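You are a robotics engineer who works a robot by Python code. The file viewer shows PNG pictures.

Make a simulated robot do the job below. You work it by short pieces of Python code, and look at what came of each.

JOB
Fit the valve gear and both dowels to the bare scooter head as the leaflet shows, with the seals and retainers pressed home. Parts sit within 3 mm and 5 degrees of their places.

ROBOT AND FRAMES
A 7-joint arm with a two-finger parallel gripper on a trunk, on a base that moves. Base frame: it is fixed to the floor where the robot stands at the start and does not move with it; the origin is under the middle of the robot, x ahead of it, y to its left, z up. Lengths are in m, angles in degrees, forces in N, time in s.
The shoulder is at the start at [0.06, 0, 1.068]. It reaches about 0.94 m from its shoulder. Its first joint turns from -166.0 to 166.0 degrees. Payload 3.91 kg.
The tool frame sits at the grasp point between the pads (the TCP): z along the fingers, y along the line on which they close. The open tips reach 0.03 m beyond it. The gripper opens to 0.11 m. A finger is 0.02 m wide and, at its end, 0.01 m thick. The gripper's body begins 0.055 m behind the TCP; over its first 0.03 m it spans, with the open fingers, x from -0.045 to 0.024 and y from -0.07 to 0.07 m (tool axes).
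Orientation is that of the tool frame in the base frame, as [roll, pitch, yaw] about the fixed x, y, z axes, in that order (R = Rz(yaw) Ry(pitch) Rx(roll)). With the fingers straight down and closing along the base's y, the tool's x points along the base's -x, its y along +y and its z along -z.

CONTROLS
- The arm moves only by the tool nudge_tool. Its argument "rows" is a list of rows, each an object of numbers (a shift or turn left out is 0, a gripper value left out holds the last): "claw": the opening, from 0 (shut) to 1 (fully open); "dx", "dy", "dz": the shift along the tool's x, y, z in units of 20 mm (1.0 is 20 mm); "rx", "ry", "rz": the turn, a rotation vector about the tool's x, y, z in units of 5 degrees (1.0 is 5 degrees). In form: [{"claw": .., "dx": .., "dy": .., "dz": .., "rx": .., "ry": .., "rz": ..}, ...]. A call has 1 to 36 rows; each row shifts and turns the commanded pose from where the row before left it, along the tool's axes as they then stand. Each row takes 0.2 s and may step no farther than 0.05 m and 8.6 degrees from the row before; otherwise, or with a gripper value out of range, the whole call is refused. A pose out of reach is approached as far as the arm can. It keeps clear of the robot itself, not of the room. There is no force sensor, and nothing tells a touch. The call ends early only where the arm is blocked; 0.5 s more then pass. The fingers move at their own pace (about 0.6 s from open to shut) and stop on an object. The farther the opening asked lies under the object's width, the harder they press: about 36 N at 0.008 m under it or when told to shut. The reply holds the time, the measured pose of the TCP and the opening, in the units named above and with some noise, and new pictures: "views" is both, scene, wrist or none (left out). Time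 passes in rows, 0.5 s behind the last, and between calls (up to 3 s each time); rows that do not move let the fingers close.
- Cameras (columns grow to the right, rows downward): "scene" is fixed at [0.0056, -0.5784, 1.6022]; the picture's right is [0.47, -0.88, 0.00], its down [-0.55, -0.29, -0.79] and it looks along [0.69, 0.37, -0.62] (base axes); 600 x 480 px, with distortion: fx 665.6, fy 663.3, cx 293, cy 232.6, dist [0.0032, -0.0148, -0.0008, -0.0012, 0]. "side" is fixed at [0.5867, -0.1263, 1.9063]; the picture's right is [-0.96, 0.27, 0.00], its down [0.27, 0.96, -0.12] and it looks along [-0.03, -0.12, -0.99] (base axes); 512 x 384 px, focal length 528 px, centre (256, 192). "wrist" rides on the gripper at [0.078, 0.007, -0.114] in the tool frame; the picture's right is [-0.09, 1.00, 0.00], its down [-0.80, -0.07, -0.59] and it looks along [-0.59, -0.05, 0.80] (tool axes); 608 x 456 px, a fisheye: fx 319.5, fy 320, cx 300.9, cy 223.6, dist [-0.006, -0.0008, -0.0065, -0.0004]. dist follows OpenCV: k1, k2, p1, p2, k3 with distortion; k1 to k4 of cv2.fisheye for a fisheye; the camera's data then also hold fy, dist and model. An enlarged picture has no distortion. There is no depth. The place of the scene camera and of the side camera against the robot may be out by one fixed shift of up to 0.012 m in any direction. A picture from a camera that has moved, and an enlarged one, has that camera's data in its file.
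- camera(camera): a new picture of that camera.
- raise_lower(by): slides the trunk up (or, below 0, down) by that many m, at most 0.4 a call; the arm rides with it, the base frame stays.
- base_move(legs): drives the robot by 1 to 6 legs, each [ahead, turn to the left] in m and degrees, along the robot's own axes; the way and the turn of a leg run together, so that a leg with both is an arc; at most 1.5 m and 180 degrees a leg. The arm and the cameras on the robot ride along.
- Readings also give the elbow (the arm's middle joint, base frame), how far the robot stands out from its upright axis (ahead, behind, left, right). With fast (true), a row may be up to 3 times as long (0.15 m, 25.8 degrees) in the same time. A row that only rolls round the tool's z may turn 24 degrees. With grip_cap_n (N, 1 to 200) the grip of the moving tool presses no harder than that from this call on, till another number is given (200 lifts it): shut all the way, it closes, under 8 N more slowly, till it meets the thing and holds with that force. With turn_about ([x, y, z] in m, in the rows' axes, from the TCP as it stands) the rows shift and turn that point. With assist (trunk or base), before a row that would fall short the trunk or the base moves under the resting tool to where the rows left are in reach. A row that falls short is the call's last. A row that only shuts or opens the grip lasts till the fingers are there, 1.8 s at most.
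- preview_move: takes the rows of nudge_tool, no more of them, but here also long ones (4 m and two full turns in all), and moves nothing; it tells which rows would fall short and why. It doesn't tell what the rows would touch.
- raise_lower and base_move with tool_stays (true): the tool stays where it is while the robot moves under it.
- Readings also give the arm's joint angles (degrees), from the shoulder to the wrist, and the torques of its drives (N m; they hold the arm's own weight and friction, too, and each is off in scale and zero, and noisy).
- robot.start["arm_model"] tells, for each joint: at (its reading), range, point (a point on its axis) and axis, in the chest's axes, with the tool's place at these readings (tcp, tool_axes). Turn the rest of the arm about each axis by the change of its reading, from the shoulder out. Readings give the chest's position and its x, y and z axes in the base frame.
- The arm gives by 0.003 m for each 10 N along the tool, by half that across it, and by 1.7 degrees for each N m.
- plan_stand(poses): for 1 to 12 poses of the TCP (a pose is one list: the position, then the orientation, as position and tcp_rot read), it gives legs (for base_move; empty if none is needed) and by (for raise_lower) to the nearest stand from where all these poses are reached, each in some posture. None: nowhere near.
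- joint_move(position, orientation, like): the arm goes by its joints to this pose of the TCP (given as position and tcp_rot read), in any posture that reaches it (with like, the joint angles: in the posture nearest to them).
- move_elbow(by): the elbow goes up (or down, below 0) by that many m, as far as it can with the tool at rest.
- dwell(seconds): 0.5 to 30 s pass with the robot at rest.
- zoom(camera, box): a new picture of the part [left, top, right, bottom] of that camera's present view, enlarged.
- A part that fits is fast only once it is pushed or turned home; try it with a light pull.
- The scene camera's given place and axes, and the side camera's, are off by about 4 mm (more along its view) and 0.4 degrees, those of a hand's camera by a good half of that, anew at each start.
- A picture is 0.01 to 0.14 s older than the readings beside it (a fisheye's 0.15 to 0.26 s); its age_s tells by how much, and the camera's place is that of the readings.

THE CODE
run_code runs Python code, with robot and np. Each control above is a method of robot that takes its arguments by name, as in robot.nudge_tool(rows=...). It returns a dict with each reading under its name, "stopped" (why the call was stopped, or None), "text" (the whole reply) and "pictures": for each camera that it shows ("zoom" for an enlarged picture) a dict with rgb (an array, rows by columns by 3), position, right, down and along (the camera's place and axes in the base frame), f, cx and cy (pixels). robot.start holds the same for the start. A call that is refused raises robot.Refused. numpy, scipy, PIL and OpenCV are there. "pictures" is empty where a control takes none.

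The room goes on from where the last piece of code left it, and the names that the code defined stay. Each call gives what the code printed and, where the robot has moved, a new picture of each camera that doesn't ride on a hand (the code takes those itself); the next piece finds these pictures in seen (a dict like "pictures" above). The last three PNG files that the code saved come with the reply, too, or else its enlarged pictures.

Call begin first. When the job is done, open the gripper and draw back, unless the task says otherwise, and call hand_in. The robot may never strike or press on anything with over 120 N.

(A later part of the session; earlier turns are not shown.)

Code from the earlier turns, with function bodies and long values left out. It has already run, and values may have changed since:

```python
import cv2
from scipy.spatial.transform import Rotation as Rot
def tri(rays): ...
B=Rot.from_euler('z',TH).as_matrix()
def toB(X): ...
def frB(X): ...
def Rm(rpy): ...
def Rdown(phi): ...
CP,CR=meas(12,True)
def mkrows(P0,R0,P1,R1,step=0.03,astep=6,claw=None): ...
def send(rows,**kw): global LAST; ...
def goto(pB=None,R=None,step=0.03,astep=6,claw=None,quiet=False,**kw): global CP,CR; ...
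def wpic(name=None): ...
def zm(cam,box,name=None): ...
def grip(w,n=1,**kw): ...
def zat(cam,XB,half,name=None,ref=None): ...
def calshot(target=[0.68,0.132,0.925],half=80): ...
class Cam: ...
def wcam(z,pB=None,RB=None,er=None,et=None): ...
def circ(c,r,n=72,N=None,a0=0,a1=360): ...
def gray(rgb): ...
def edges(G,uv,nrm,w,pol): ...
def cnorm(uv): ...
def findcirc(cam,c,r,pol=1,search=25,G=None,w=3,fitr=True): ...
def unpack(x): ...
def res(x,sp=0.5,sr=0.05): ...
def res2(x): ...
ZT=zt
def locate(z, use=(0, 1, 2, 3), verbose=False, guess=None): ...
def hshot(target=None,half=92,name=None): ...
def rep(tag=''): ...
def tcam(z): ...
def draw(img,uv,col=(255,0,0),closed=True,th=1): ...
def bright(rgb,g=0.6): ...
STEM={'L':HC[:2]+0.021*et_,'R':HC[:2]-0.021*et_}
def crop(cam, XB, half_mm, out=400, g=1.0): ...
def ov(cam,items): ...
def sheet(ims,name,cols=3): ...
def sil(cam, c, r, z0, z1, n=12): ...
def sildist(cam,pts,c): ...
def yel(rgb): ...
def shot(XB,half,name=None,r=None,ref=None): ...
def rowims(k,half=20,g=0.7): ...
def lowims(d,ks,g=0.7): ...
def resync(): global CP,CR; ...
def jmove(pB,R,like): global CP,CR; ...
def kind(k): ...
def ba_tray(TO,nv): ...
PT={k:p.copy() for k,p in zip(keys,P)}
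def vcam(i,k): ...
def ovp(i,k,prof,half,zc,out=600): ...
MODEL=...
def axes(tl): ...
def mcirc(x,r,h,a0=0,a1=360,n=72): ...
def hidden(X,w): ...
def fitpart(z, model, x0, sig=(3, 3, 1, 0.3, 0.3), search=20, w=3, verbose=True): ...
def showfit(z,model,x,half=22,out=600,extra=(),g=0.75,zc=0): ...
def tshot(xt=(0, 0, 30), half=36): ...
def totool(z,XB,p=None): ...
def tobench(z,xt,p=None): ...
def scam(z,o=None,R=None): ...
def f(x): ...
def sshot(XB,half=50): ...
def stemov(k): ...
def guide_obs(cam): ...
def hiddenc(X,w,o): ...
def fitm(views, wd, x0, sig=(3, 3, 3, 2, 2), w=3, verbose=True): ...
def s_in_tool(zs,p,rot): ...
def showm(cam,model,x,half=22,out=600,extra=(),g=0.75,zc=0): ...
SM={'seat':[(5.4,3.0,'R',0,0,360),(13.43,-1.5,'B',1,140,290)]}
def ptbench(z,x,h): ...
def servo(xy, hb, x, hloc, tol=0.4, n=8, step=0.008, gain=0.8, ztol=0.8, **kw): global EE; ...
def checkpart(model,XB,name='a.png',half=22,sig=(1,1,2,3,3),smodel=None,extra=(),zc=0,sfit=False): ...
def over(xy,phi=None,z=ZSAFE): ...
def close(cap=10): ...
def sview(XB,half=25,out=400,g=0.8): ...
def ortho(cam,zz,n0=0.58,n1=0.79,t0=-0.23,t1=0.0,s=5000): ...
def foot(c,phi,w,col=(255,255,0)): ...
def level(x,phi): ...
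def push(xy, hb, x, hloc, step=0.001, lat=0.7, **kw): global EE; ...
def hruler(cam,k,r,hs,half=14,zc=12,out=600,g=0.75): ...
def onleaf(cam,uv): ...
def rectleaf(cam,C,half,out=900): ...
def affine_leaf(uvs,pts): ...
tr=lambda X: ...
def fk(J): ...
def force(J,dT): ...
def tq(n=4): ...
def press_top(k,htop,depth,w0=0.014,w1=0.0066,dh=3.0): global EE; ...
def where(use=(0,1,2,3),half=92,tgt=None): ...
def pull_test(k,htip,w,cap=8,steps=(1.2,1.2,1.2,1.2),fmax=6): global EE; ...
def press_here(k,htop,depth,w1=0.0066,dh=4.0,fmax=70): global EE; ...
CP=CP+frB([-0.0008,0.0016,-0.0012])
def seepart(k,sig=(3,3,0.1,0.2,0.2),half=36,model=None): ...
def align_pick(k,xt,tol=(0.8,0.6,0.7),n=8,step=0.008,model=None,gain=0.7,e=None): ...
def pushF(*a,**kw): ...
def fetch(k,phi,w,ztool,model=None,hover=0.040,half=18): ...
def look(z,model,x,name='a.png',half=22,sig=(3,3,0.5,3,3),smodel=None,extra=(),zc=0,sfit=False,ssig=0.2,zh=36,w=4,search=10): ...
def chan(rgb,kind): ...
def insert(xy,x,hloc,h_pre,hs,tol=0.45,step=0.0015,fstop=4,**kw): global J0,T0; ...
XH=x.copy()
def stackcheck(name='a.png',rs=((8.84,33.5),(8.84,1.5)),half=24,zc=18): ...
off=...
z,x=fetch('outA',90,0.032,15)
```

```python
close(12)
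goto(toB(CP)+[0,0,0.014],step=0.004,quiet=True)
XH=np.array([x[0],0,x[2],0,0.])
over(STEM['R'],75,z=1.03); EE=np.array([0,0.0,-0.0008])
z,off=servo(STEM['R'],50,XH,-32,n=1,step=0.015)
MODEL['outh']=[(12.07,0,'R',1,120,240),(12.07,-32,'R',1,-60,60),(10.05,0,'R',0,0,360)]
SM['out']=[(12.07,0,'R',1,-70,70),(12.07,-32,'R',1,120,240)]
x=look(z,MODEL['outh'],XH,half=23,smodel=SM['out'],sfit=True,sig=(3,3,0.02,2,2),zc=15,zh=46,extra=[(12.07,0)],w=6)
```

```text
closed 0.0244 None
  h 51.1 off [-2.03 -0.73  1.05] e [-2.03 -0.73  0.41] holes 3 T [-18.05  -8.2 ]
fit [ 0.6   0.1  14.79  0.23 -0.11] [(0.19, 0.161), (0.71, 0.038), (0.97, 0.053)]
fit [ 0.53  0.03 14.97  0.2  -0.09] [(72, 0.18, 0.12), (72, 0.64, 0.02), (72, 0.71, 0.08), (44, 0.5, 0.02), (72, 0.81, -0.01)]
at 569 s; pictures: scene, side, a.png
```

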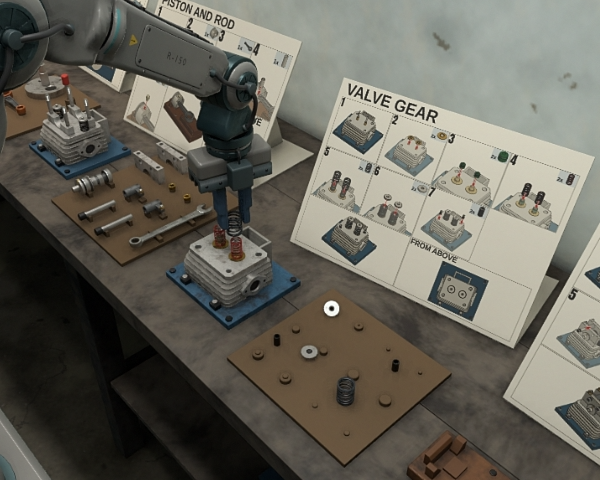

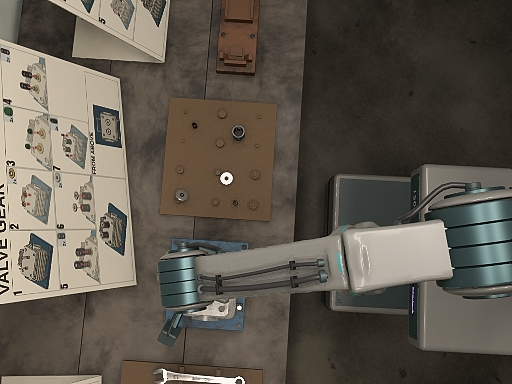

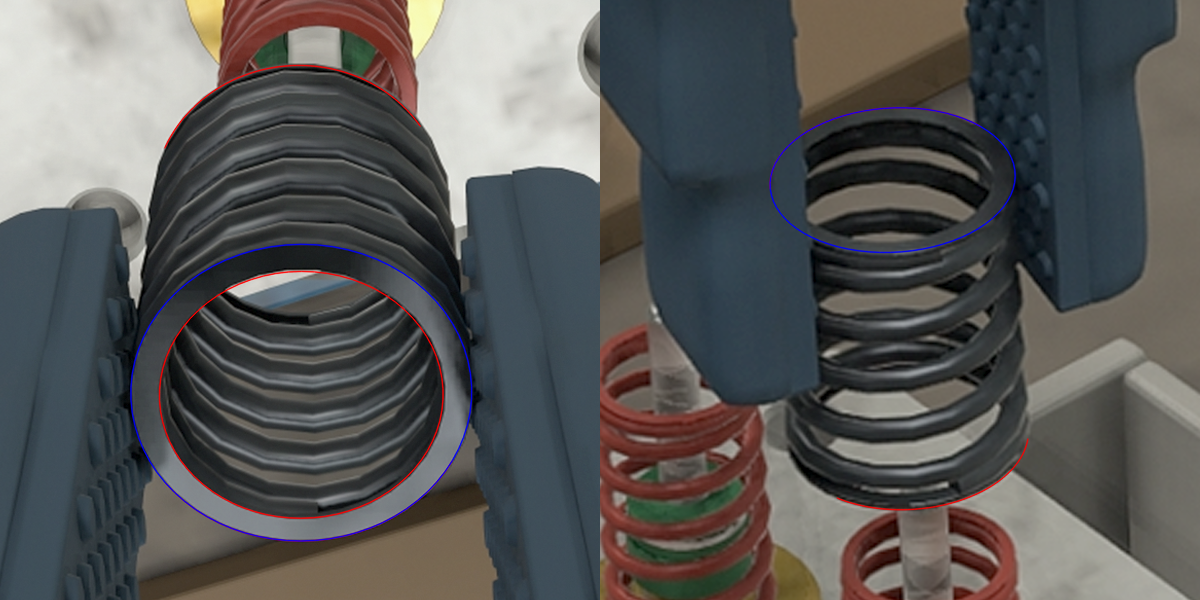

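```python
XH=x.copy()
z,off=servo(STEM['R'],44,XH,-32,tol=1.2,ztol=2)
z,off,F=insert(STEM['R'],XH,-32,36,(31.5,26,20,14,8,3.0),fstop=2.5)
x=look(z,MODEL['outh'],XH,half=23,smodel=SM['out'],sfit=True,sig=(3,3,0.02,2,2),zc=15,zh=46,extra=[(12.07,0)],search=0)
```

```text
h 43.5 off [-1.17  0.12 -0.55] e [-2.8  -0.46 -0.22] holes 3 T [-18.88  -7.78]
  h 36.3 off [-0.13 -1.7   0.35] e [-2.38 -2.07  0.17] holes 3 T [-19.2   -7.86]
  h 36.3 off [-0.1  -0.09  0.28] e [-2.01 -1.75  0.41] holes 3 T [-18.87  -7.79]
  aim 31.5 h 31.8 off [0.88 1.28 0.33] e [-0.72 -0.13  0.58] holes 3 T [-19.5   -7.8   -0.04] open 0.0244
       F [ 0.2  0.  -0.5]
  aim 26.0 h 25.6 off [-0.23 -0.1  -0.44] e [-0.8  -0.2  -0.19] holes 3 T [-19.11  -7.89  -0.03] open 0.0244
       F [-0.   0.1 -0.2]
  aim 20.0 h 19.0 off [-0.13 -1.   -1.  ] e [-0.78 -1.16 -0.75] holes 3 T [-19.09  -7.63   0.  ] open 0.0244
       F [0.2 0.2 0.1]
  aim 14.0 h 13.3 off [-0.55  0.08 -0.73] e [-1.17 -0.85 -0.48] holes 3 T [-19.49  -7.75   0.03] open 0.0244
       F [ 0.4  0.2 -0.7]
  aim 8.0 h 6.5 off [ 0.66 -0.28 -1.46] e [-0.27 -0.95 -1.21] holes 3 T [-19.51  -7.55  -0.05] open 0.0244
       F [ 0.3  0.1 -0.3]
  aim 3.0 h 1.6 off [-0.78 -0.37 -1.44] e [-0.99 -1.13 -1.19] holes 3 T [-19.41  -7.64  -0.04] open 0.0244
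       F [ 0.2 -0.  -0.3]
fit [ 0.31  0.12 14.97 -0.03  0.92] [(0.56, -0.032), (0.62, -0.024), (0.89, -0.005)]
fit [-0.07 -0.   15.35 -0.9   2.13] [(72, 0.56, -0.0), (72, 0.82, -0.02), (72, 0.89, 0.01), (44, 0.02, 0.58), (72, 0.76, 0.11)]
at 584 s; pictures: scene, side, a.png
```

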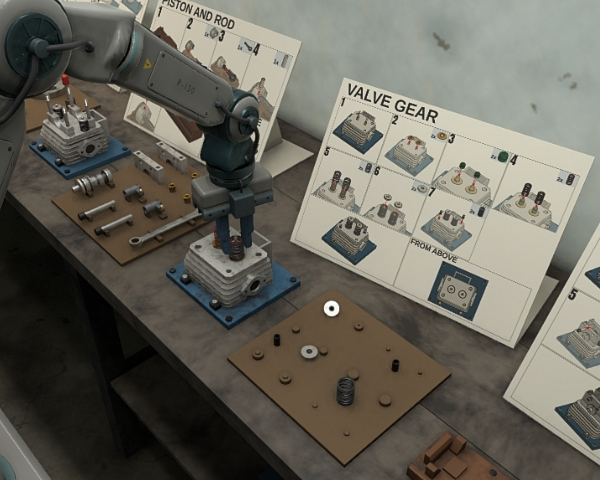

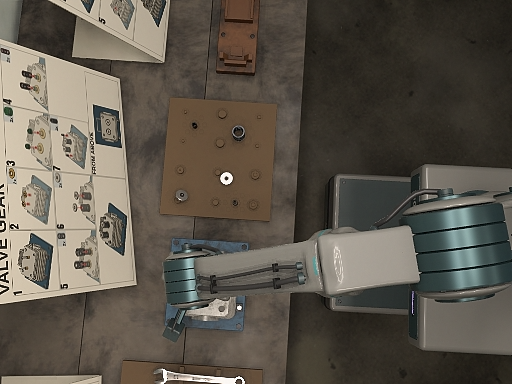

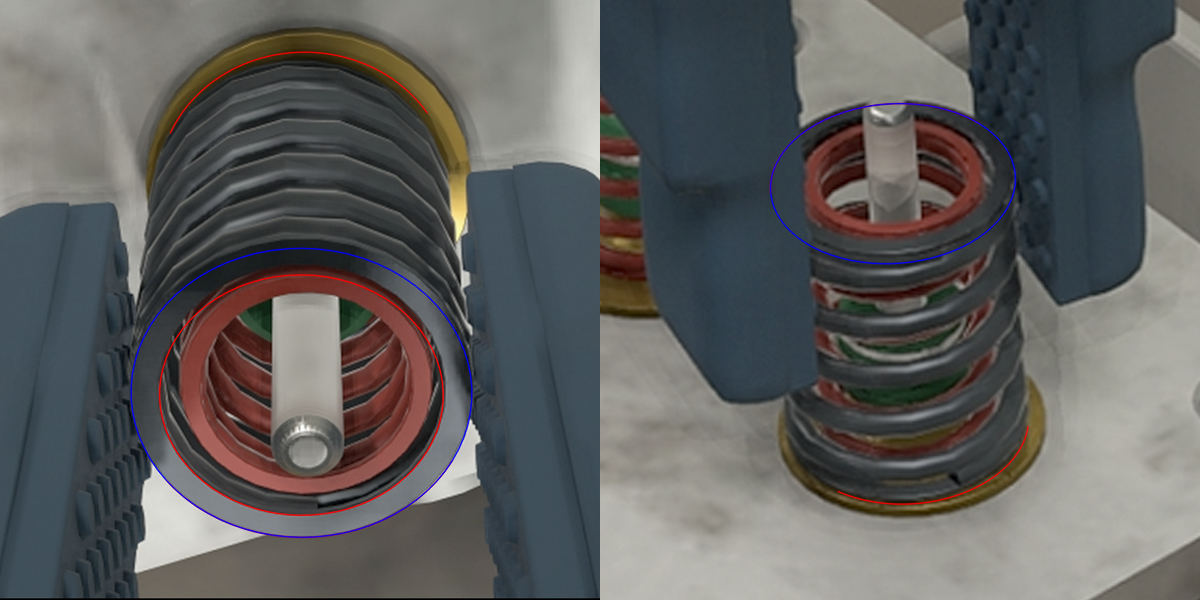

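```python
z,off=servo(STEM['R'],2.2,XH,-32,tol=0.4,ztol=0.9,n=8,step=0.002)
grip(0.032); goto(toB(CP)+[0,0,0.04],step=0.007,quiet=True)
z,x=fetch('outB',90,0.032,15)
sheet([showfit(z,MODEL['out'],x,22,extra=[(12.07,-32)],zc=4).rgb],'b.png',1)
```

```text
h 1.5 off [ 0.07  0.53 -0.67] e [-0.73 -0.38 -0.34] holes 3 T [-19.46  -7.43]
  h 1.3 off [-0.65 -0.15 -0.87] e [-1.23 -0.45 -1.15] holes 3 T [-19.19  -7.69]
  h 2.2 off [-0.56 -0.05 -0.02] e [-1.55 -0.41 -0.94] holes 3 T [-19.39  -7.51]
  h 2.1 off [-0.59 -0.05 -0.05] e [-1.83 -0.38 -0.8 ] holes 3 T [-19.43  -7.37]
  h 2.0 off [ 0.98  0.11 -0.19] e [-0.48 -0.2  -0.84] holes 3 T [-19.49  -7.34]
  h 2.5 off [ 0.22 -0.41  0.35] e [-0.16 -0.56 -0.32] holes 3 T [-19.13  -7.61]
  h 1.3 off [ 0.29 -0.26 -0.86] e [ 0.16 -0.71 -1.12] holes 3 T [-19.5   -7.61]
fit [ 0.81  1.97 39.02 -0.   -1.21] [(0.88, -0.019), (0.72, 0.042)]
 expected [ 0.27  1.54 39.03  0.    0.  ]
0 part in tool [ 0.15  0.79 15.08 -1.34 -0.04] [(0.51, -0.01), (0.44, 0.034)] e [-2.1  -0.79 -0.61] read [-1.6  0.2 -0.9]
1 part in tool [ 1.25  0.06 14.25 -1.32  0.18] [(0.46, -0.068), (0.44, 0.01)] e [-1.51 -1.82 -1.18] read [-1.5 -0.5 -1.7]
2 part in tool [ 0.9  -0.02 15.76 -1.27  0.02] [(0.5, -0.044), (0.39, 0.029)] e [-1.01 -2.2  -0.07] read [-1.1 -0.6 -0.1]
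3 part in tool [ 0.16  0.64 14.74 -1.31 -0.03] [(0.5, -0.034), (0.39, 0.054)] e [-1.32 -1.73 -0.31] read [-1.8 -0.5 -0.4]
4 part in tool [ 1.   -0.08 14.38 -1.34  0.07] [(0.47, -0.043), (0.44, 0.01)] e [-0.83 -2.23 -0.83] read [ 0.2  0.1 -1.2]
5 part in tool [ 0.27  0.56 14.42 -1.38  0.02] [(0.54, -0.035), (0.42, 0.039)] e [-1.11 -1.85 -1.16] read [-2.1 -0.9 -1.7]
at 605 s; pictures: scene, side, b.png
```

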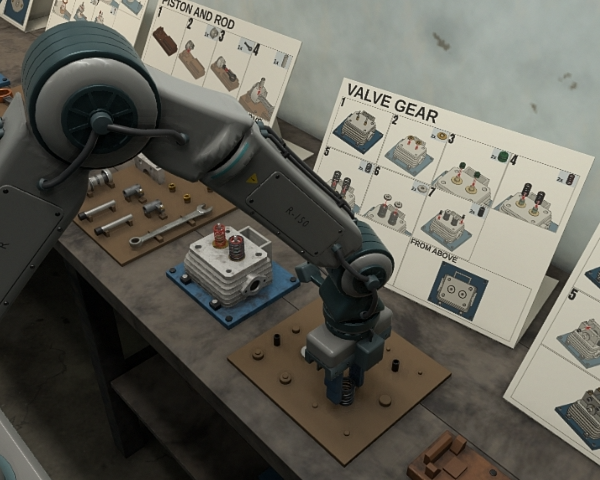

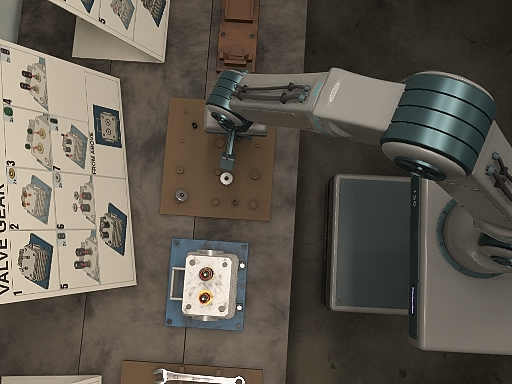

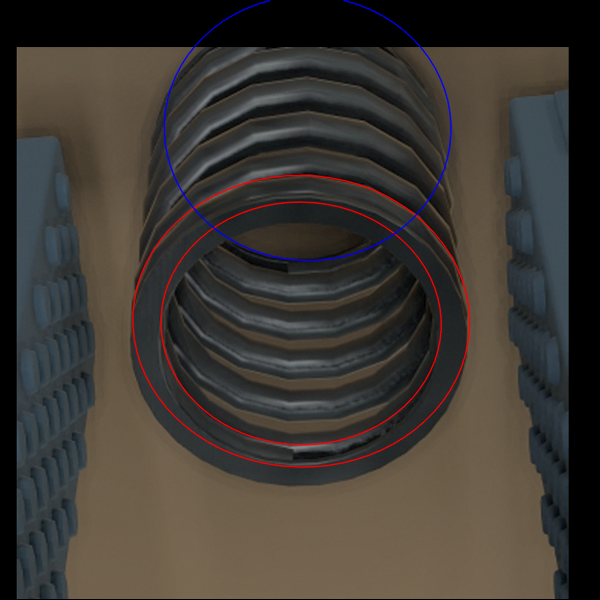

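```python
close(12)
goto(toB(CP)+[0,0,0.014],step=0.004,quiet=True)
XH=np.array([-1.4,0,14.5,0,0.])
over(STEM['L'],75,z=1.03); EE=np.array([-0.0008,-0.0005,-0.0008])
z,off=servo(STEM['L'],50,XH,-32,n=1,step=0.015)
x=look(z,MODEL['outh'],XH,half=23,smodel=SM['out'],sfit=True,sig=(3,3,0.02,2,2),zc=15,zh=46,extra=[(12.07,0)],w=6)
```

```text
closed 0.0245 None
  h 49.5 off [-0.74  0.79 -0.5 ] e [-1.38  0.39 -1.14] holes 3 T [-19.48  -7.98]
fit [-0.97  0.12 13.5   0.06 -0.56] [(0.83, -0.019), (0.69, 0.023), (0.97, 0.02)]
fit [-1.3   0.13 13.97  0.01 -0.36] [(72, 0.83, 0.01), (72, 0.57, 0.05), (72, 0.94, 0.06), (48, 0.92, 0.04), (72, 0.86, 0.04)]
at 613 s; pictures: scene, side, a.png
```

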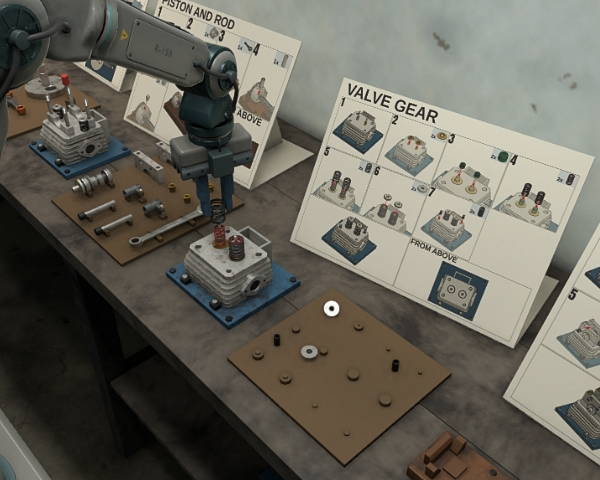

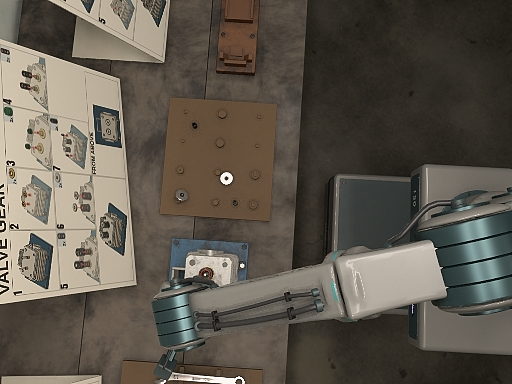

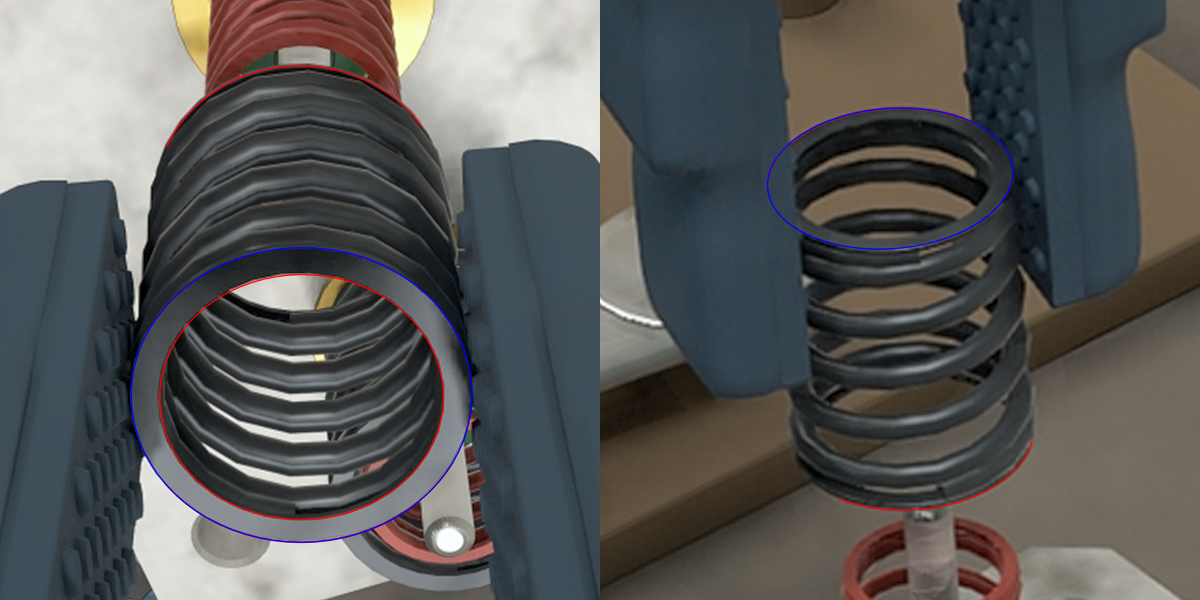

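```python
XH=x.copy()
z,off=servo(STEM['L'],44,XH,-32,tol=1.2,ztol=2)
z,off,F=insert(STEM['L'],XH,-32,36,(31.5,26,20,14,8,3.0),fstop=2.5)
if 3+off[2]<4.5 and F[2]<3:
    z,off=servo(STEM['L'],2.2,XH,-32,tol=0.4,ztol=0.9,n=8,step=0.002)
    grip(0.032); goto(toB(CP)+[0,0,0.04],step=0.007,quiet=True); goto([0.688,0.128,1.025],Rdown(90),quiet=True); grip(0.06)
    z=stackcheck(rs=((12.07,33.5),(8.84,33.5),(12.07,1.5)))
```

```text
h 44.4 off [ 0.22 -0.48  0.45] e [-0.88 -0.17 -0.47] holes 3 T [-18.96  -8.21]
  h 36.0 off [-0.45 -0.95 -0.02] e [-1.15 -1.09 -0.4 ] holes 3 T [-19.41  -7.94]
  h 36.0 off [-0.4   0.72  0.  ] e [-1.32 -0.15 -0.31] holes 3 T [-19.44  -7.81]
  h 35.6 off [-0.21 -0.41 -0.44] e [-1.26 -0.53 -0.69] holes 3 T [-19.31  -7.69]
  h 35.6 off [-0.24 -0.43 -0.44] e [-1.25 -0.85 -0.99] holes 3 T [-19.3   -7.91]
  h 35.6 off [-0.22 -0.43 -0.44] e [-1.22 -1.11 -1.23] holes 3 T [-19.43  -7.87]
  h 35.6 off [-0.23 -0.42 -0.43] e [-1.2  -1.31 -1.42] holes 3 T [-19.43  -7.83]
  h 35.4 off [-0.89  0.41 -0.62] e [-1.86 -0.64 -1.76] holes 3 T [-19.52  -8.01]
  aim 31.5 h 32.4 off [-0.49  0.98  0.93] e [-1.97  0.47 -0.12] holes 3 T [-19.67  -7.81  -0.02] open 0.0241
       F [ 0.2 -0.1 -0.2]
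  aim 26.0 h 26.1 off [ 0.69 -0.98  0.12] e [-0.89 -0.61 -0.93] holes 2 T [-19.87  -7.68  -0.06] open 0.0241
       F [ 0.2  0.1 -0.2]
  aim 20.0 h 20.3 off [-0.69  0.82  0.33] e [-1.4   0.34 -0.73] holes 3 T [-19.7   -7.69  -0.03] open 0.0241
       F [ 0.2  0.  -0.1]
  aim 14.0 h 14.0 off [ 0.65 -0.71  0.05] e [-0.47 -0.44 -1.01] holes 2 T [-19.85  -7.5   -0.06] open 0.0241
       F [ 0.3  0.  -0. ]
  aim 8.0 h 7.8 off [-0.59 -0.36 -0.21] e [-0.96 -0.71 -1.26] holes 2 T [-19.6   -7.77  -0.08] open 0.0241
       F [-0.  -0.1  0.1]
  aim 3.0 h 2.8 off [-0.15  0.24 -0.23] e [-0.92 -0.33 -1.28] holes 2 T [-20.21  -7.53  -0.05] open 0.0241
       F [ 0.4  0.1 -0.6]
  h 2.9 off [-0.66 -0.35  0.69] e [-1.4  -0.61 -0.71] holes 2 T [-19.71  -7.62]
  h 2.6 off [0.04 0.53 0.36] e [-1.08  0.03 -0.21] holes 2 T [-20.15  -7.55]
  h 1.6 off [ 0.23 -0.81 -0.64] e [-0.64 -0.78 -0.81] holes 2 T [-19.73  -7.56]
  h 2.5 off [-0.47  0.03  0.28] e [-0.98 -0.6  -0.37] holes 2 T [-19.82  -7.81]
  h 2.5 off [-0.4   0.01  0.26] e [-1.18 -0.47 -0.04] holes 2 T [-19.86  -7.58]
at 642 s; pictures: scene, side, a.png
```

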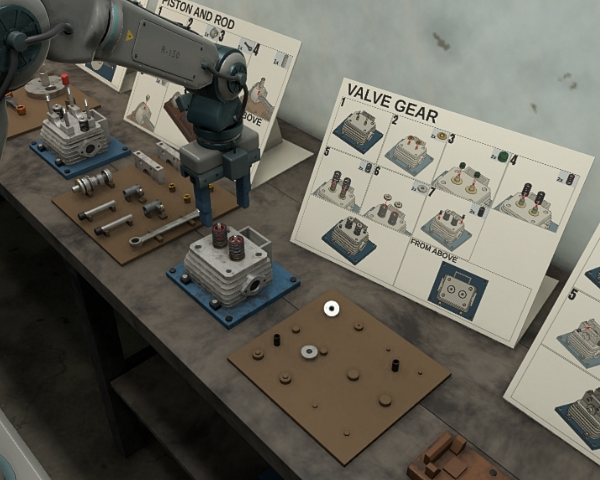

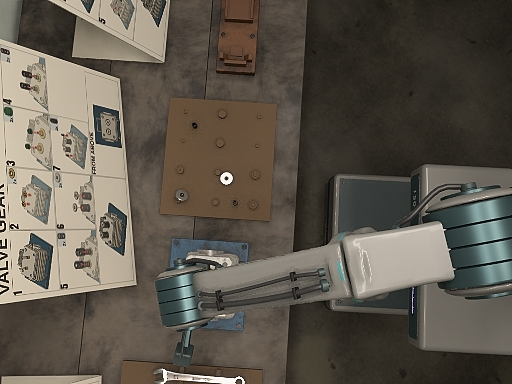

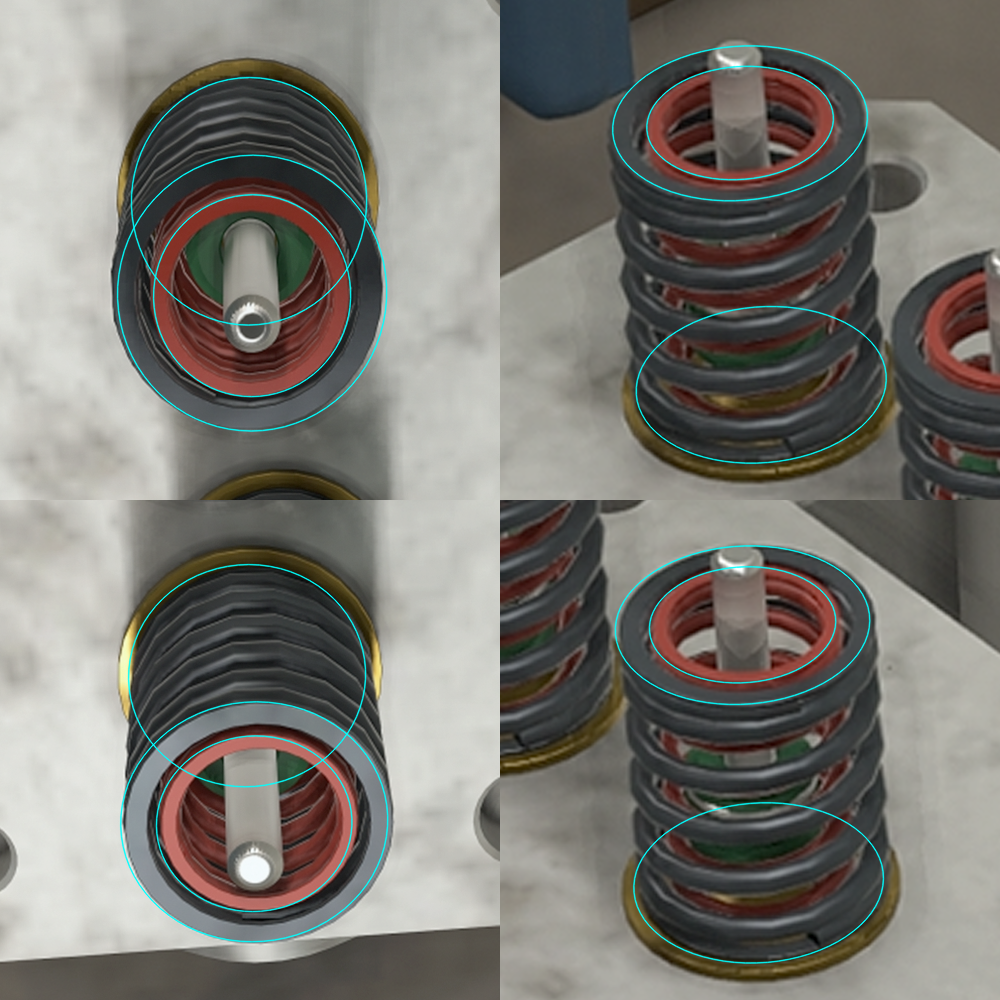

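```python
MODEL['ret']=[(4.65,0,'lg',1,0,360),(11.75,0,'lg',0,100,260)]
z,x=fetch('retA',150,0.032,25)
sheet([showfit(z,MODEL['ret'],x,20,extra=[(12.5,-4),(2.75,0)]).rgb],'b.png',1)
```

```text
fit [-1.21  1.4  39.4  -0.06 -1.54] [(0.72, -0.079), (0.78, 0.038)]
 expected [-0.19  2.23 39.41  0.    0.  ]
0 part in tool [-0.93  1.01 24.18 -0.09 -1.08] [(0.86, -0.088), (0.75, 0.029)] e [-2.38 -0.92 -1.23] read [-1.3 -1.1 -1.8]
1 part in tool [-0.84 -0.1  24.52 -0.09 -1.61] [(0.82, -0.067), (0.81, 0.042)] e [-2.26 -0.18 -1.34] read [-2.1 -1.4 -1.9]
2 part in tool [ 0.07  1.11 25.18 -0.11 -1.29] [(0.81, -0.083), (0.76, 0.032)] e [-2.   -1.16 -0.76] read [-2.3 -1.1 -1.1]
3 part in tool [ 0.38 -0.02 25.06 -0.05 -1.19] [(0.9, -0.075), (0.78, 0.025)] e [-0.98 -1.03 -0.48] read [-1.8 -1.  -0.7]
at 652 s; pictures: scene, side, b.png
```

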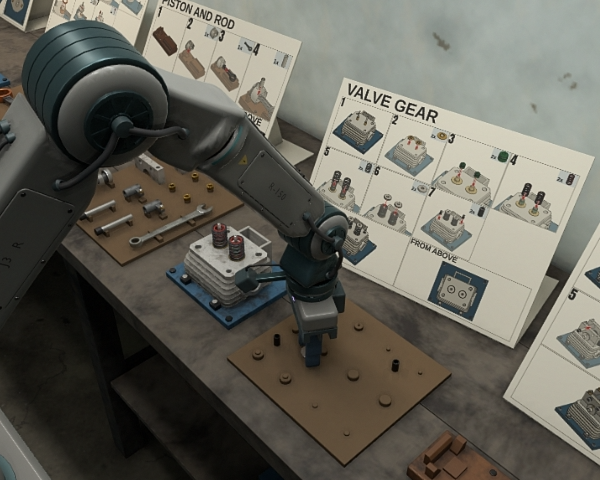

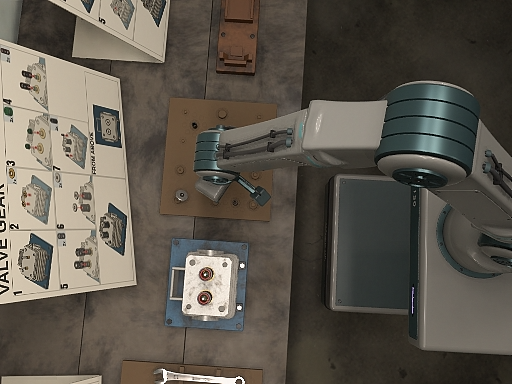

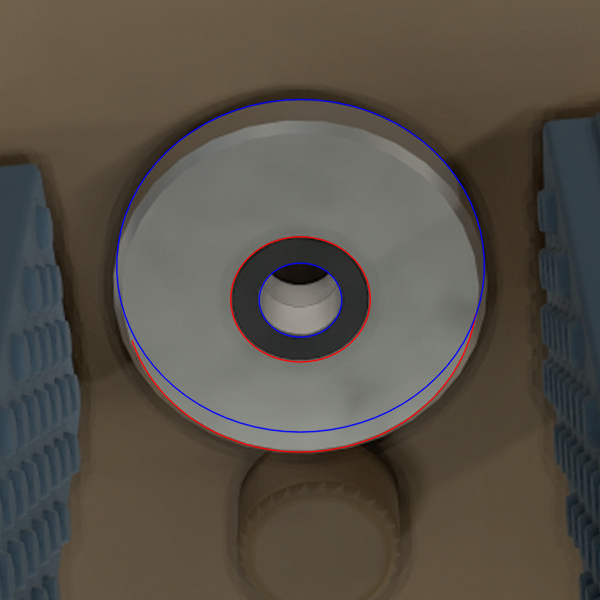

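```python
close(20)
goto(toB(CP)+[0,0,0.012],step=0.004,quiet=True)
XH=np.array([x[0],0,x[2],0,0.])
over(STEM['R'],75,z=1.015); EE=np.array([-0.0008,-0.0005,-0.0008])
z,off=servo(STEM['R'],50,XH,-8,n=1,step=0.015)
MODEL['reth']=[(4.58,0,'lg',1,0,360),(12.5,-0.75,'lg',0,120,240),(12.5,-4,'lg',0,-60,60)]
SM['ret']=[(4.58,0,'lg',1,0,360),(12.5,-4,'lg',0,120,240),(11.75,0,'lg',0,-60,60)]
x=look(z,MODEL['reth'],XH,half=18,smodel=SM['ret'],sfit=True,sig=(3,3,0.02,2,2),zc=3,extra=[(2.75,0)],w=6)
```

```text
closed 0.0241 None
  h 50.4 off [0.24 0.44 0.44] e [-0.4   0.04 -0.2 ] holes 3 T [-19.03  -8.15]
fit [-0.92 -0.01 25.06 -2.06  0.6 ] [(1.0, 0.039), (0.79, -0.012), (0.93, 0.001)]
fit [-0.49  0.05 24.22 -1.37 -0.02] [(72, 1.0, 0.03), (72, 0.33, -0.16), (72, 1.0, -0.08), (72, 1.0, 0.05), (70, 0.89, -0.12), (47, 1.0, -0.04)]
at 660 s; pictures: scene, side, a.png
```

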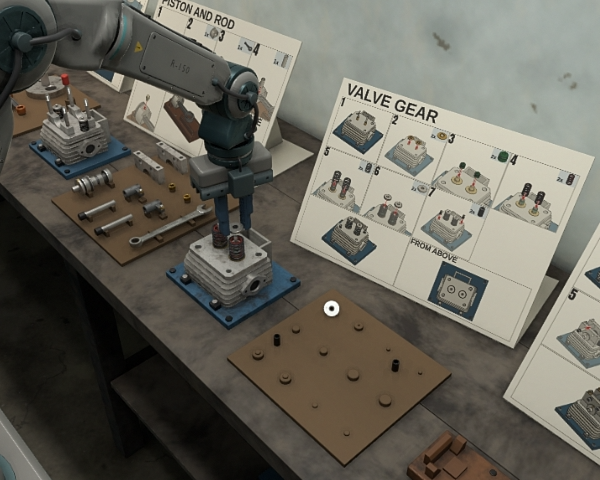

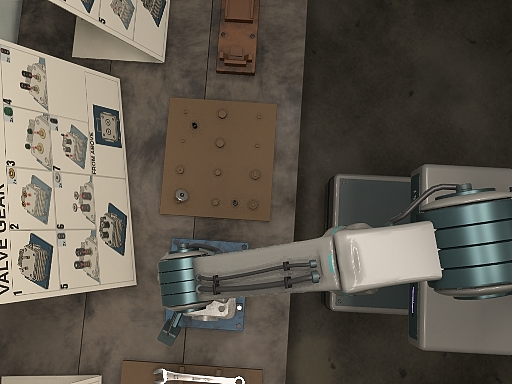

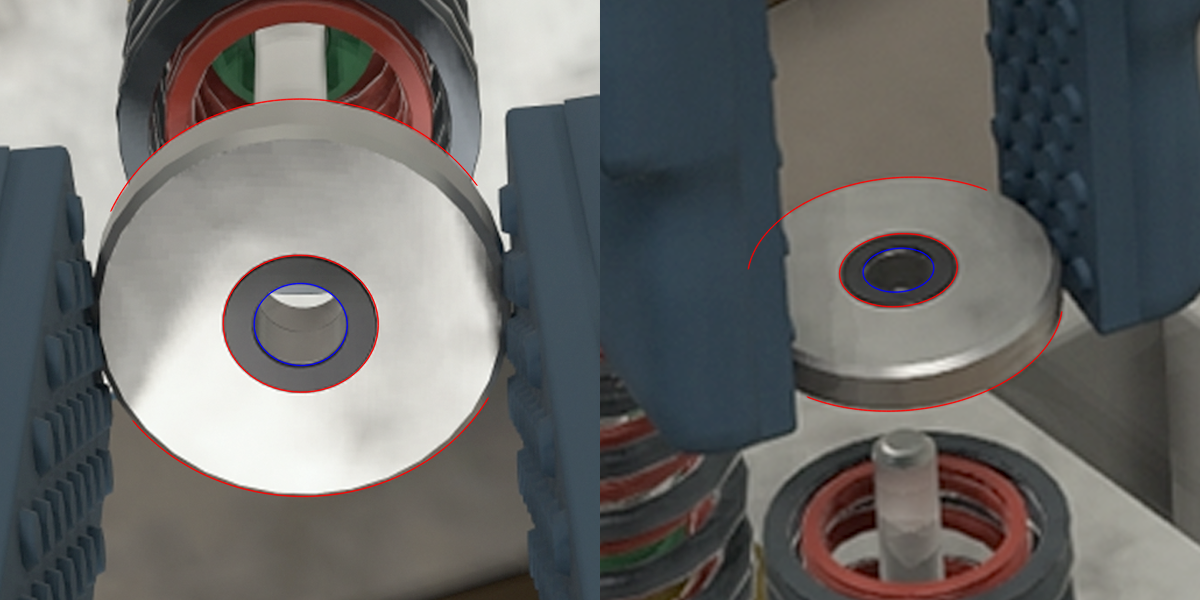

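```python
XH=x.copy(); level(XH,75)
z,off,F=insert(STEM['R'],XH,-8,43.8,(40.3,37.5,34.5,31.7),step=0.001,fstop=2.5)
x=look(z,MODEL['reth'],XH,half=18,smodel=SM['ret'],sfit=True,sig=(3,3,0.02,2,2),zc=3,extra=[(2.75,0)],w=4)
```

```text
h 43.7 off [ 0.03 -0.14 -0.1 ] e [-0.3  -0.11 -0.26] holes 3 T [-19.    -7.76]
  aim 40.3 h 40.6 off [-0.3  -0.34  0.32] e [-0.54 -0.42  0.16] holes 3 T [-17.6   -6.93   0.09] open 0.0241
       F [0.2 0.2 2.8]
  aim 37.5 h 36.4 off [-0.38  0.27 -1.1 ] e [-0.81 -0.06 -1.26] holes 3 T [-19.39  -7.68  -0.03] open 0.0241
       F [ 0.  -0.1 -0.1]
  aim 34.5 h 35.4 off [-0.21 -0.18  0.89] e [-0.86 -0.24  0.74] holes 3 T [-18.74  -7.23   0.16] open 0.0241
       F [0.3 2.  0.8]
  aim 31.7 h 31.7 off [-0.28 -0.15  0.04] e [-0.97 -0.34 -0.12] holes 3 T [-18.48  -6.51   0.46] open 0.0241
       F [1.7 2.2 1.1]
fit [-0.51  0.02 24.22 -1.57  1.42] [(0.99, 0.046), (0.79, -0.009), (1.0, -0.018)]
fit [-0.58  0.02 24.4  -1.45  0.22] [(72, 1.0, 0.02), (72, 0.57, -0.13), (72, 1.0, -0.05), (72, 0.83, 0.0), (70, 0.91, -0.03), (46, 0.98, -0.06)]
at 669 s; pictures: scene, side, a.png
```

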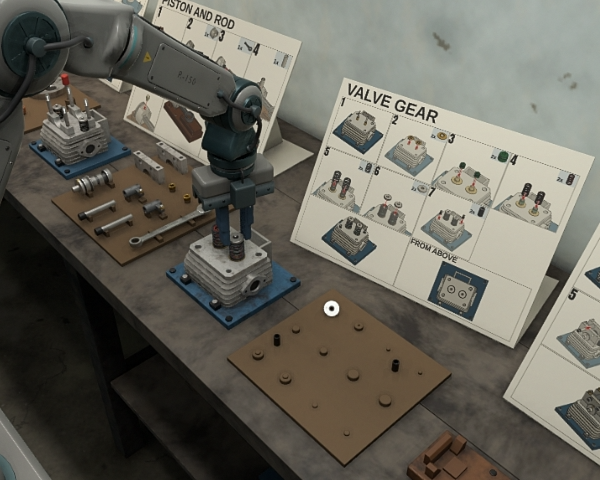

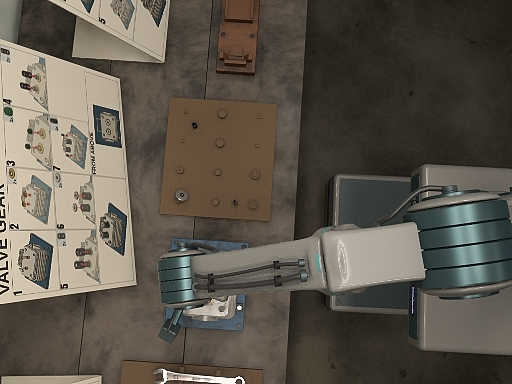

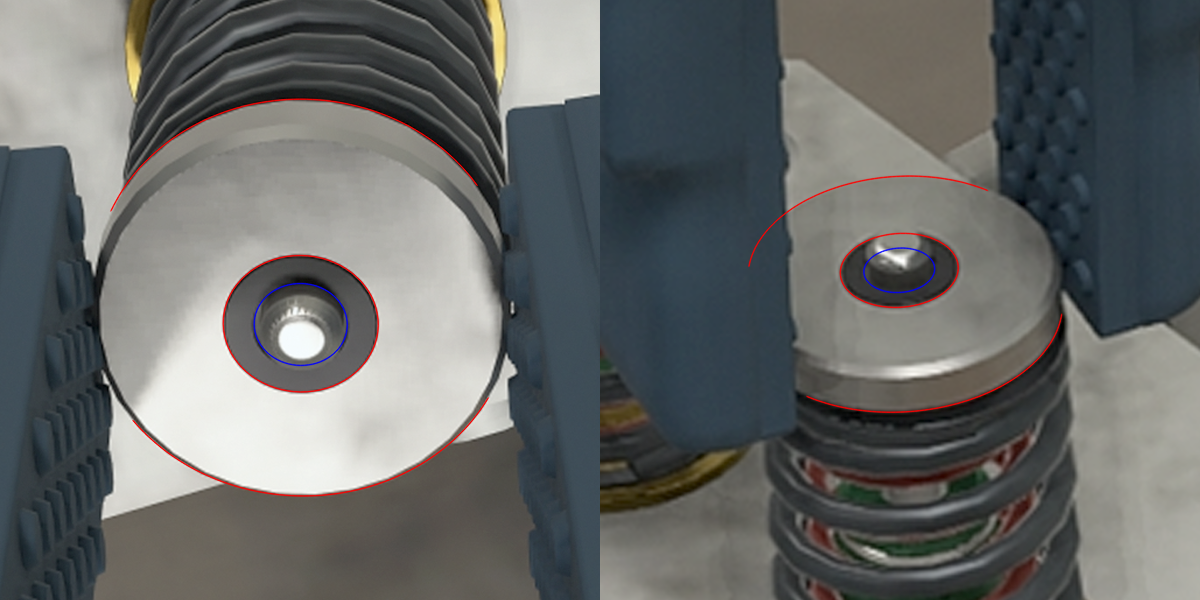

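```python
def retview(k,out=500):
    XB=np.r_[STEM[k],ZT+0.033]; zs=sshot(XB); c=crop(scam(zs),XB,20,out,0.8)
    return ov(c,[(np.r_[STEM[k],ZT+0.0375],0.00458,(0,255,255)),(np.r_[STEM[k],ZT+0.0335],0.0125,(255,0,0))])
grip(0.032)
goto(toB(CP)+[0,0,0.012],step=0.004,quiet=True)
level(np.array([0,0,25.,0,0]),75)
im0=retview('R')
press_here('R',37.2,20,w1=0.010,dh=4)
im1=retview('R')
sheet([im0,im1],'a.png',2)
```

```text
h 40.3 off [-0.32 -0.2  -0.41] e [-1.09 -0.47 -0.62] holes 3 T [-19.04  -7.66]
  over 4.0 tip [-0.02 -0.51 37.82] holes 3 F [-1.9 -1.3  8.8] 0.0104 None
  over 8.0 tip [ 0.13 -0.45 37.82] holes 3 F [-1.  -0.1 17.2] 0.0104 None
  over 12.0 tip [ 0.15 -0.39 37.83] holes 3 F [-0.1 -1.5 25.8] 0.0104 None
  over 16.0 tip [ 0.14 -0.42 37.81] holes 3 F [-2.2 -2.5 34.5] 0.0104 None
  over 20.0 tip [ 0.07 -0.47 37.78] holes 3 F [-2.6 -0.5 43. ] 0.0104 None
  back [ 0.34 -0.39 39.88]
at 689 s; pictures: scene, side, a.png
```

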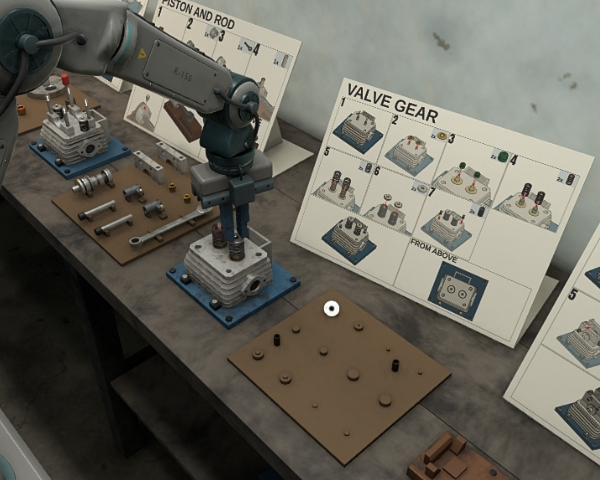

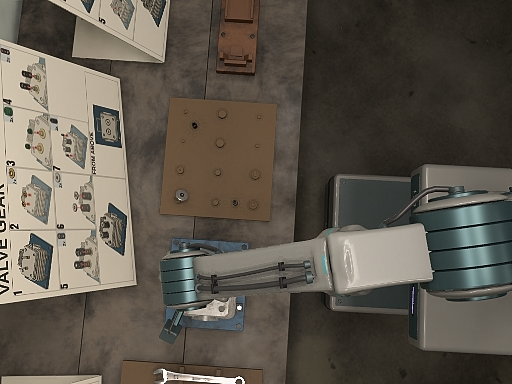

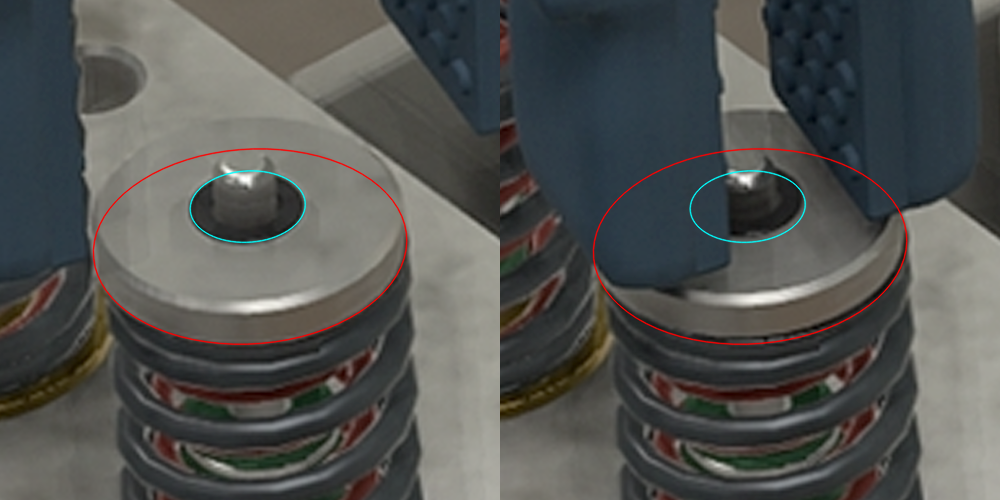

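```python
goto(toB(CP)+[0,0,0.03],step=0.006,quiet=True); grip(0.032)
im1=retview('R')
PB=np.array([0.7560,-0.0415,0.8675])
over(PB[:2],90); goto(np.r_[PB[:2],0.93],quiet=True)
RV=[]
for ph in (90,160,230):
    goto(np.r_[PB[:2],0.93],Rdown(ph),astep=8,quiet=True)
    z=tshot(((PB-toB(CP))@(B.T@CR))*1000,40); z['p']=toB(0.7*z['pos']+0.3*z['CP']); RV.append(z)
sheet([im1]+[crop(wcam(z,z['p']),PB,22,500,0.7).rgb for z in RV],'a.png',2)
```

```text
at 700 s; pictures: scene, side, a.png
```

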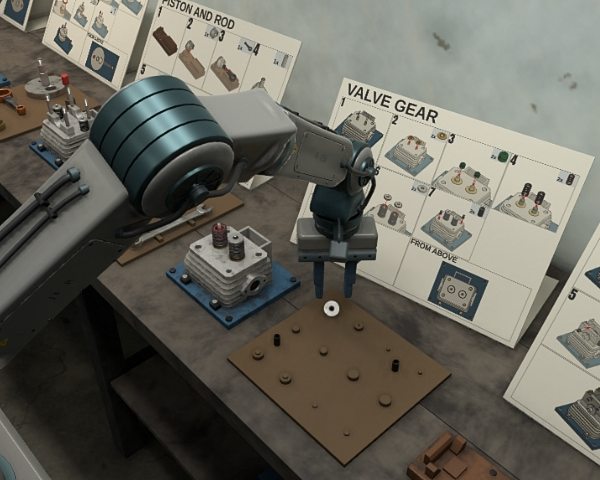

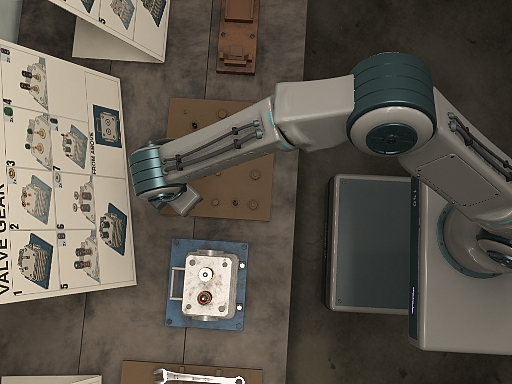

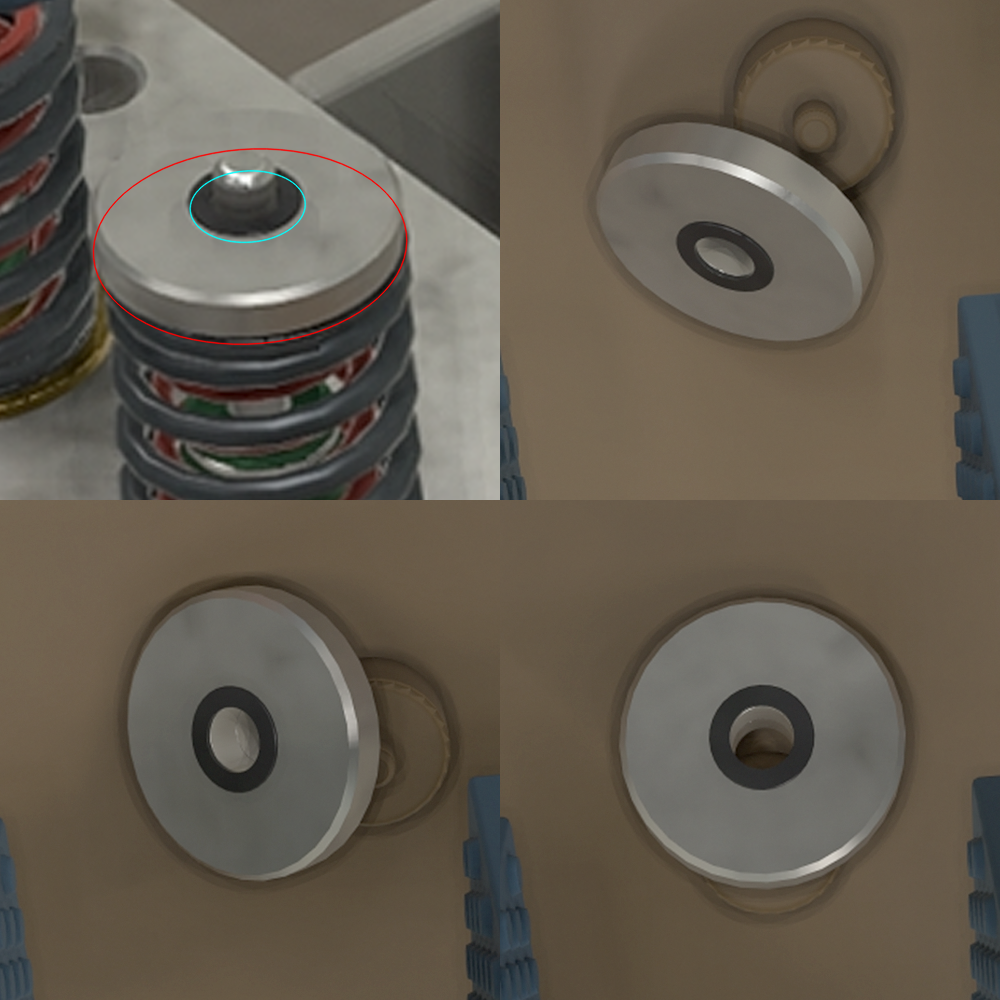

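```python
z3=RV[2]; RB3=B.T@z3['rot']
def in3(z):
    c=wcam(z,z['p']); return Cam(RB3.T@(c.o-z3['p']),RB3.T@c.R,c.f,c.c[0],c.c[1],c.rgb)
cams=[in3(z) for z in RV]
# start from the dark disc's centre in each view
cen=[]
for z in RV:
    c=crop(wcam(z,z['p']),PB,22,500,1.0); m=(gray(c.rgb)<0.55*np.median(gray(c.rgb)[200:300,150:350])).astype(np.uint8)
    n,lab,st,ce=cv2.connectedComponentsWithStats(m); 
    j=min([j for j in range(1,n) if st[j,4]>1200],key=lambda j:np.hypot(*(ce[j]-250))); u=[st[j,0]+st[j,2]/2,st[j,1]+st[j,3]/2]; cen.append((c.o,c.ray(np.array(u))[0])); print(u)
X,e=tri(cen); print(X,e)
mo=[(4.58,0,'lg',1,0,360)]
x0=np.r_[RB3.T@(X-z3['p'])*1000,0,-30]
x=fitm([(c,mo,0.3) for c in cams],0.2,x0,sig=(3,3,3,10,10),w=8)
mo2=[(4.58,0,'lg',1,0,360),(11.75,0,'lg',0,0,360)]
# per-view shift is free, so that only the shapes decide the tilt
for c in cams: fitm([(c,mo2,0.15)],0.2,x,sig=(2,2,0.3,10,10),w=8)
sheet([showm(c,mo2,x,18,500,extra=[(12.5,-4),(6.5,-8)]).rgb for c in cams],'a.png',3)
print(tobench(z3,x),RB3@axes(x[3:5])[2])
```

```text
[np.float64(225.5), np.float64(256.5)]
[np.float64(235.0), np.float64(239.5)]
[np.float64(261.5), np.float64(237.5)]
[ 0.7541 -0.0419  0.8684] [0.0003842930892535173, 0.00028147622247023176, 0.00013786729416532398]
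fit [  1.02   1.27  60.41   7.09 -35.53] [(72, 0.57, 0.03), (72, 0.82, 0.01), (72, 1.0, -0.01)]
fit [  0.33   2.21  58.9    0.52 -37.73] [(72, 0.79, 0.01), (72, 0.89, 0.01)]
fit [  1.4    1.95  58.41   0.81 -37.53] [(72, 1.0, -0.02), (72, 0.93, 0.01)]
fit [  5.03   1.44  51.01  -3.52 -45.88] [(72, 0.42, -0.15), (72, 0.56, 0.04)]
[ 0.7541 -0.042   0.8684] [-0.4622 -0.372   0.805 ]
at 700 s; pictures: a.png
```

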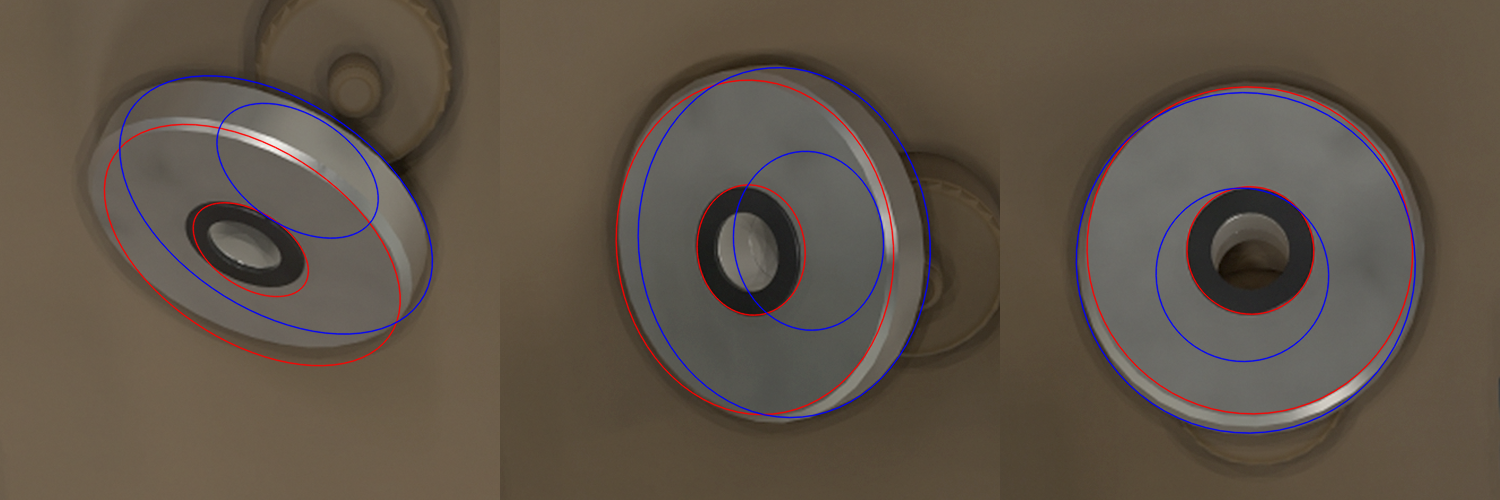

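```python
PT['retB']=np.array([0.7541,-0.042,0.8684,0.00458])
ax=RB3@axes([0.7,-37.6])[2]; print(ax,np.degrees(np.arctan2(ax[1],ax[0])))
phiB=np.degrees(np.arctan2(ax[1],ax[0]))%360
RtB=Rdown(phiB)@Rot.from_euler('y',-37.6,degrees=True).as_matrix(); print(B.T@RtB)
tg=PT['retB'][:3]-(B.T@RtB)@np.array([0.0045,0,0.048])
print(robot.preview_move(rows=mkrows(CP,CR,frB(tg+[0,0,0.02]),RtB))['text'])
goto(tg+[0,0,0.02],RtB,astep=5); goto(tg)
z,x=seepart('retB',sig=(3,3,0.1,3,3),model=MODEL['reth'])
sheet([showfit(z,MODEL['reth'],x,22,extra=[(2.75,0)]).rgb],'a.png',1)
```

```text
[-0.4022 -0.4626  0.7901] -131.00329257055236
[[-0.5198 -0.7547  0.4003]
 [-0.5979  0.6561  0.4605]
 [-0.6101  0.     -0.7923]]
every row is in reach
cmd [ 0.7372 -0.0614  0.9292] err mm [ 0.4  0.7 -1.3] deg [-0.   -0.31 -0.18] open 0.0323
cmd [ 0.7372 -0.0614  0.9092] err mm [-0.3 -1.4 -2. ] deg [-0.   -0.31 -0.18] open 0.0323
fit [ 2.97  0.45 48.72  0.26  0.99] [(0.71, 0.046), (0.69, -0.039), (0.9, 0.002)]
 expected [ 3.25  0.73 47.68  0.    0.  ]
at 703 s; pictures: scene, side, a.png
```

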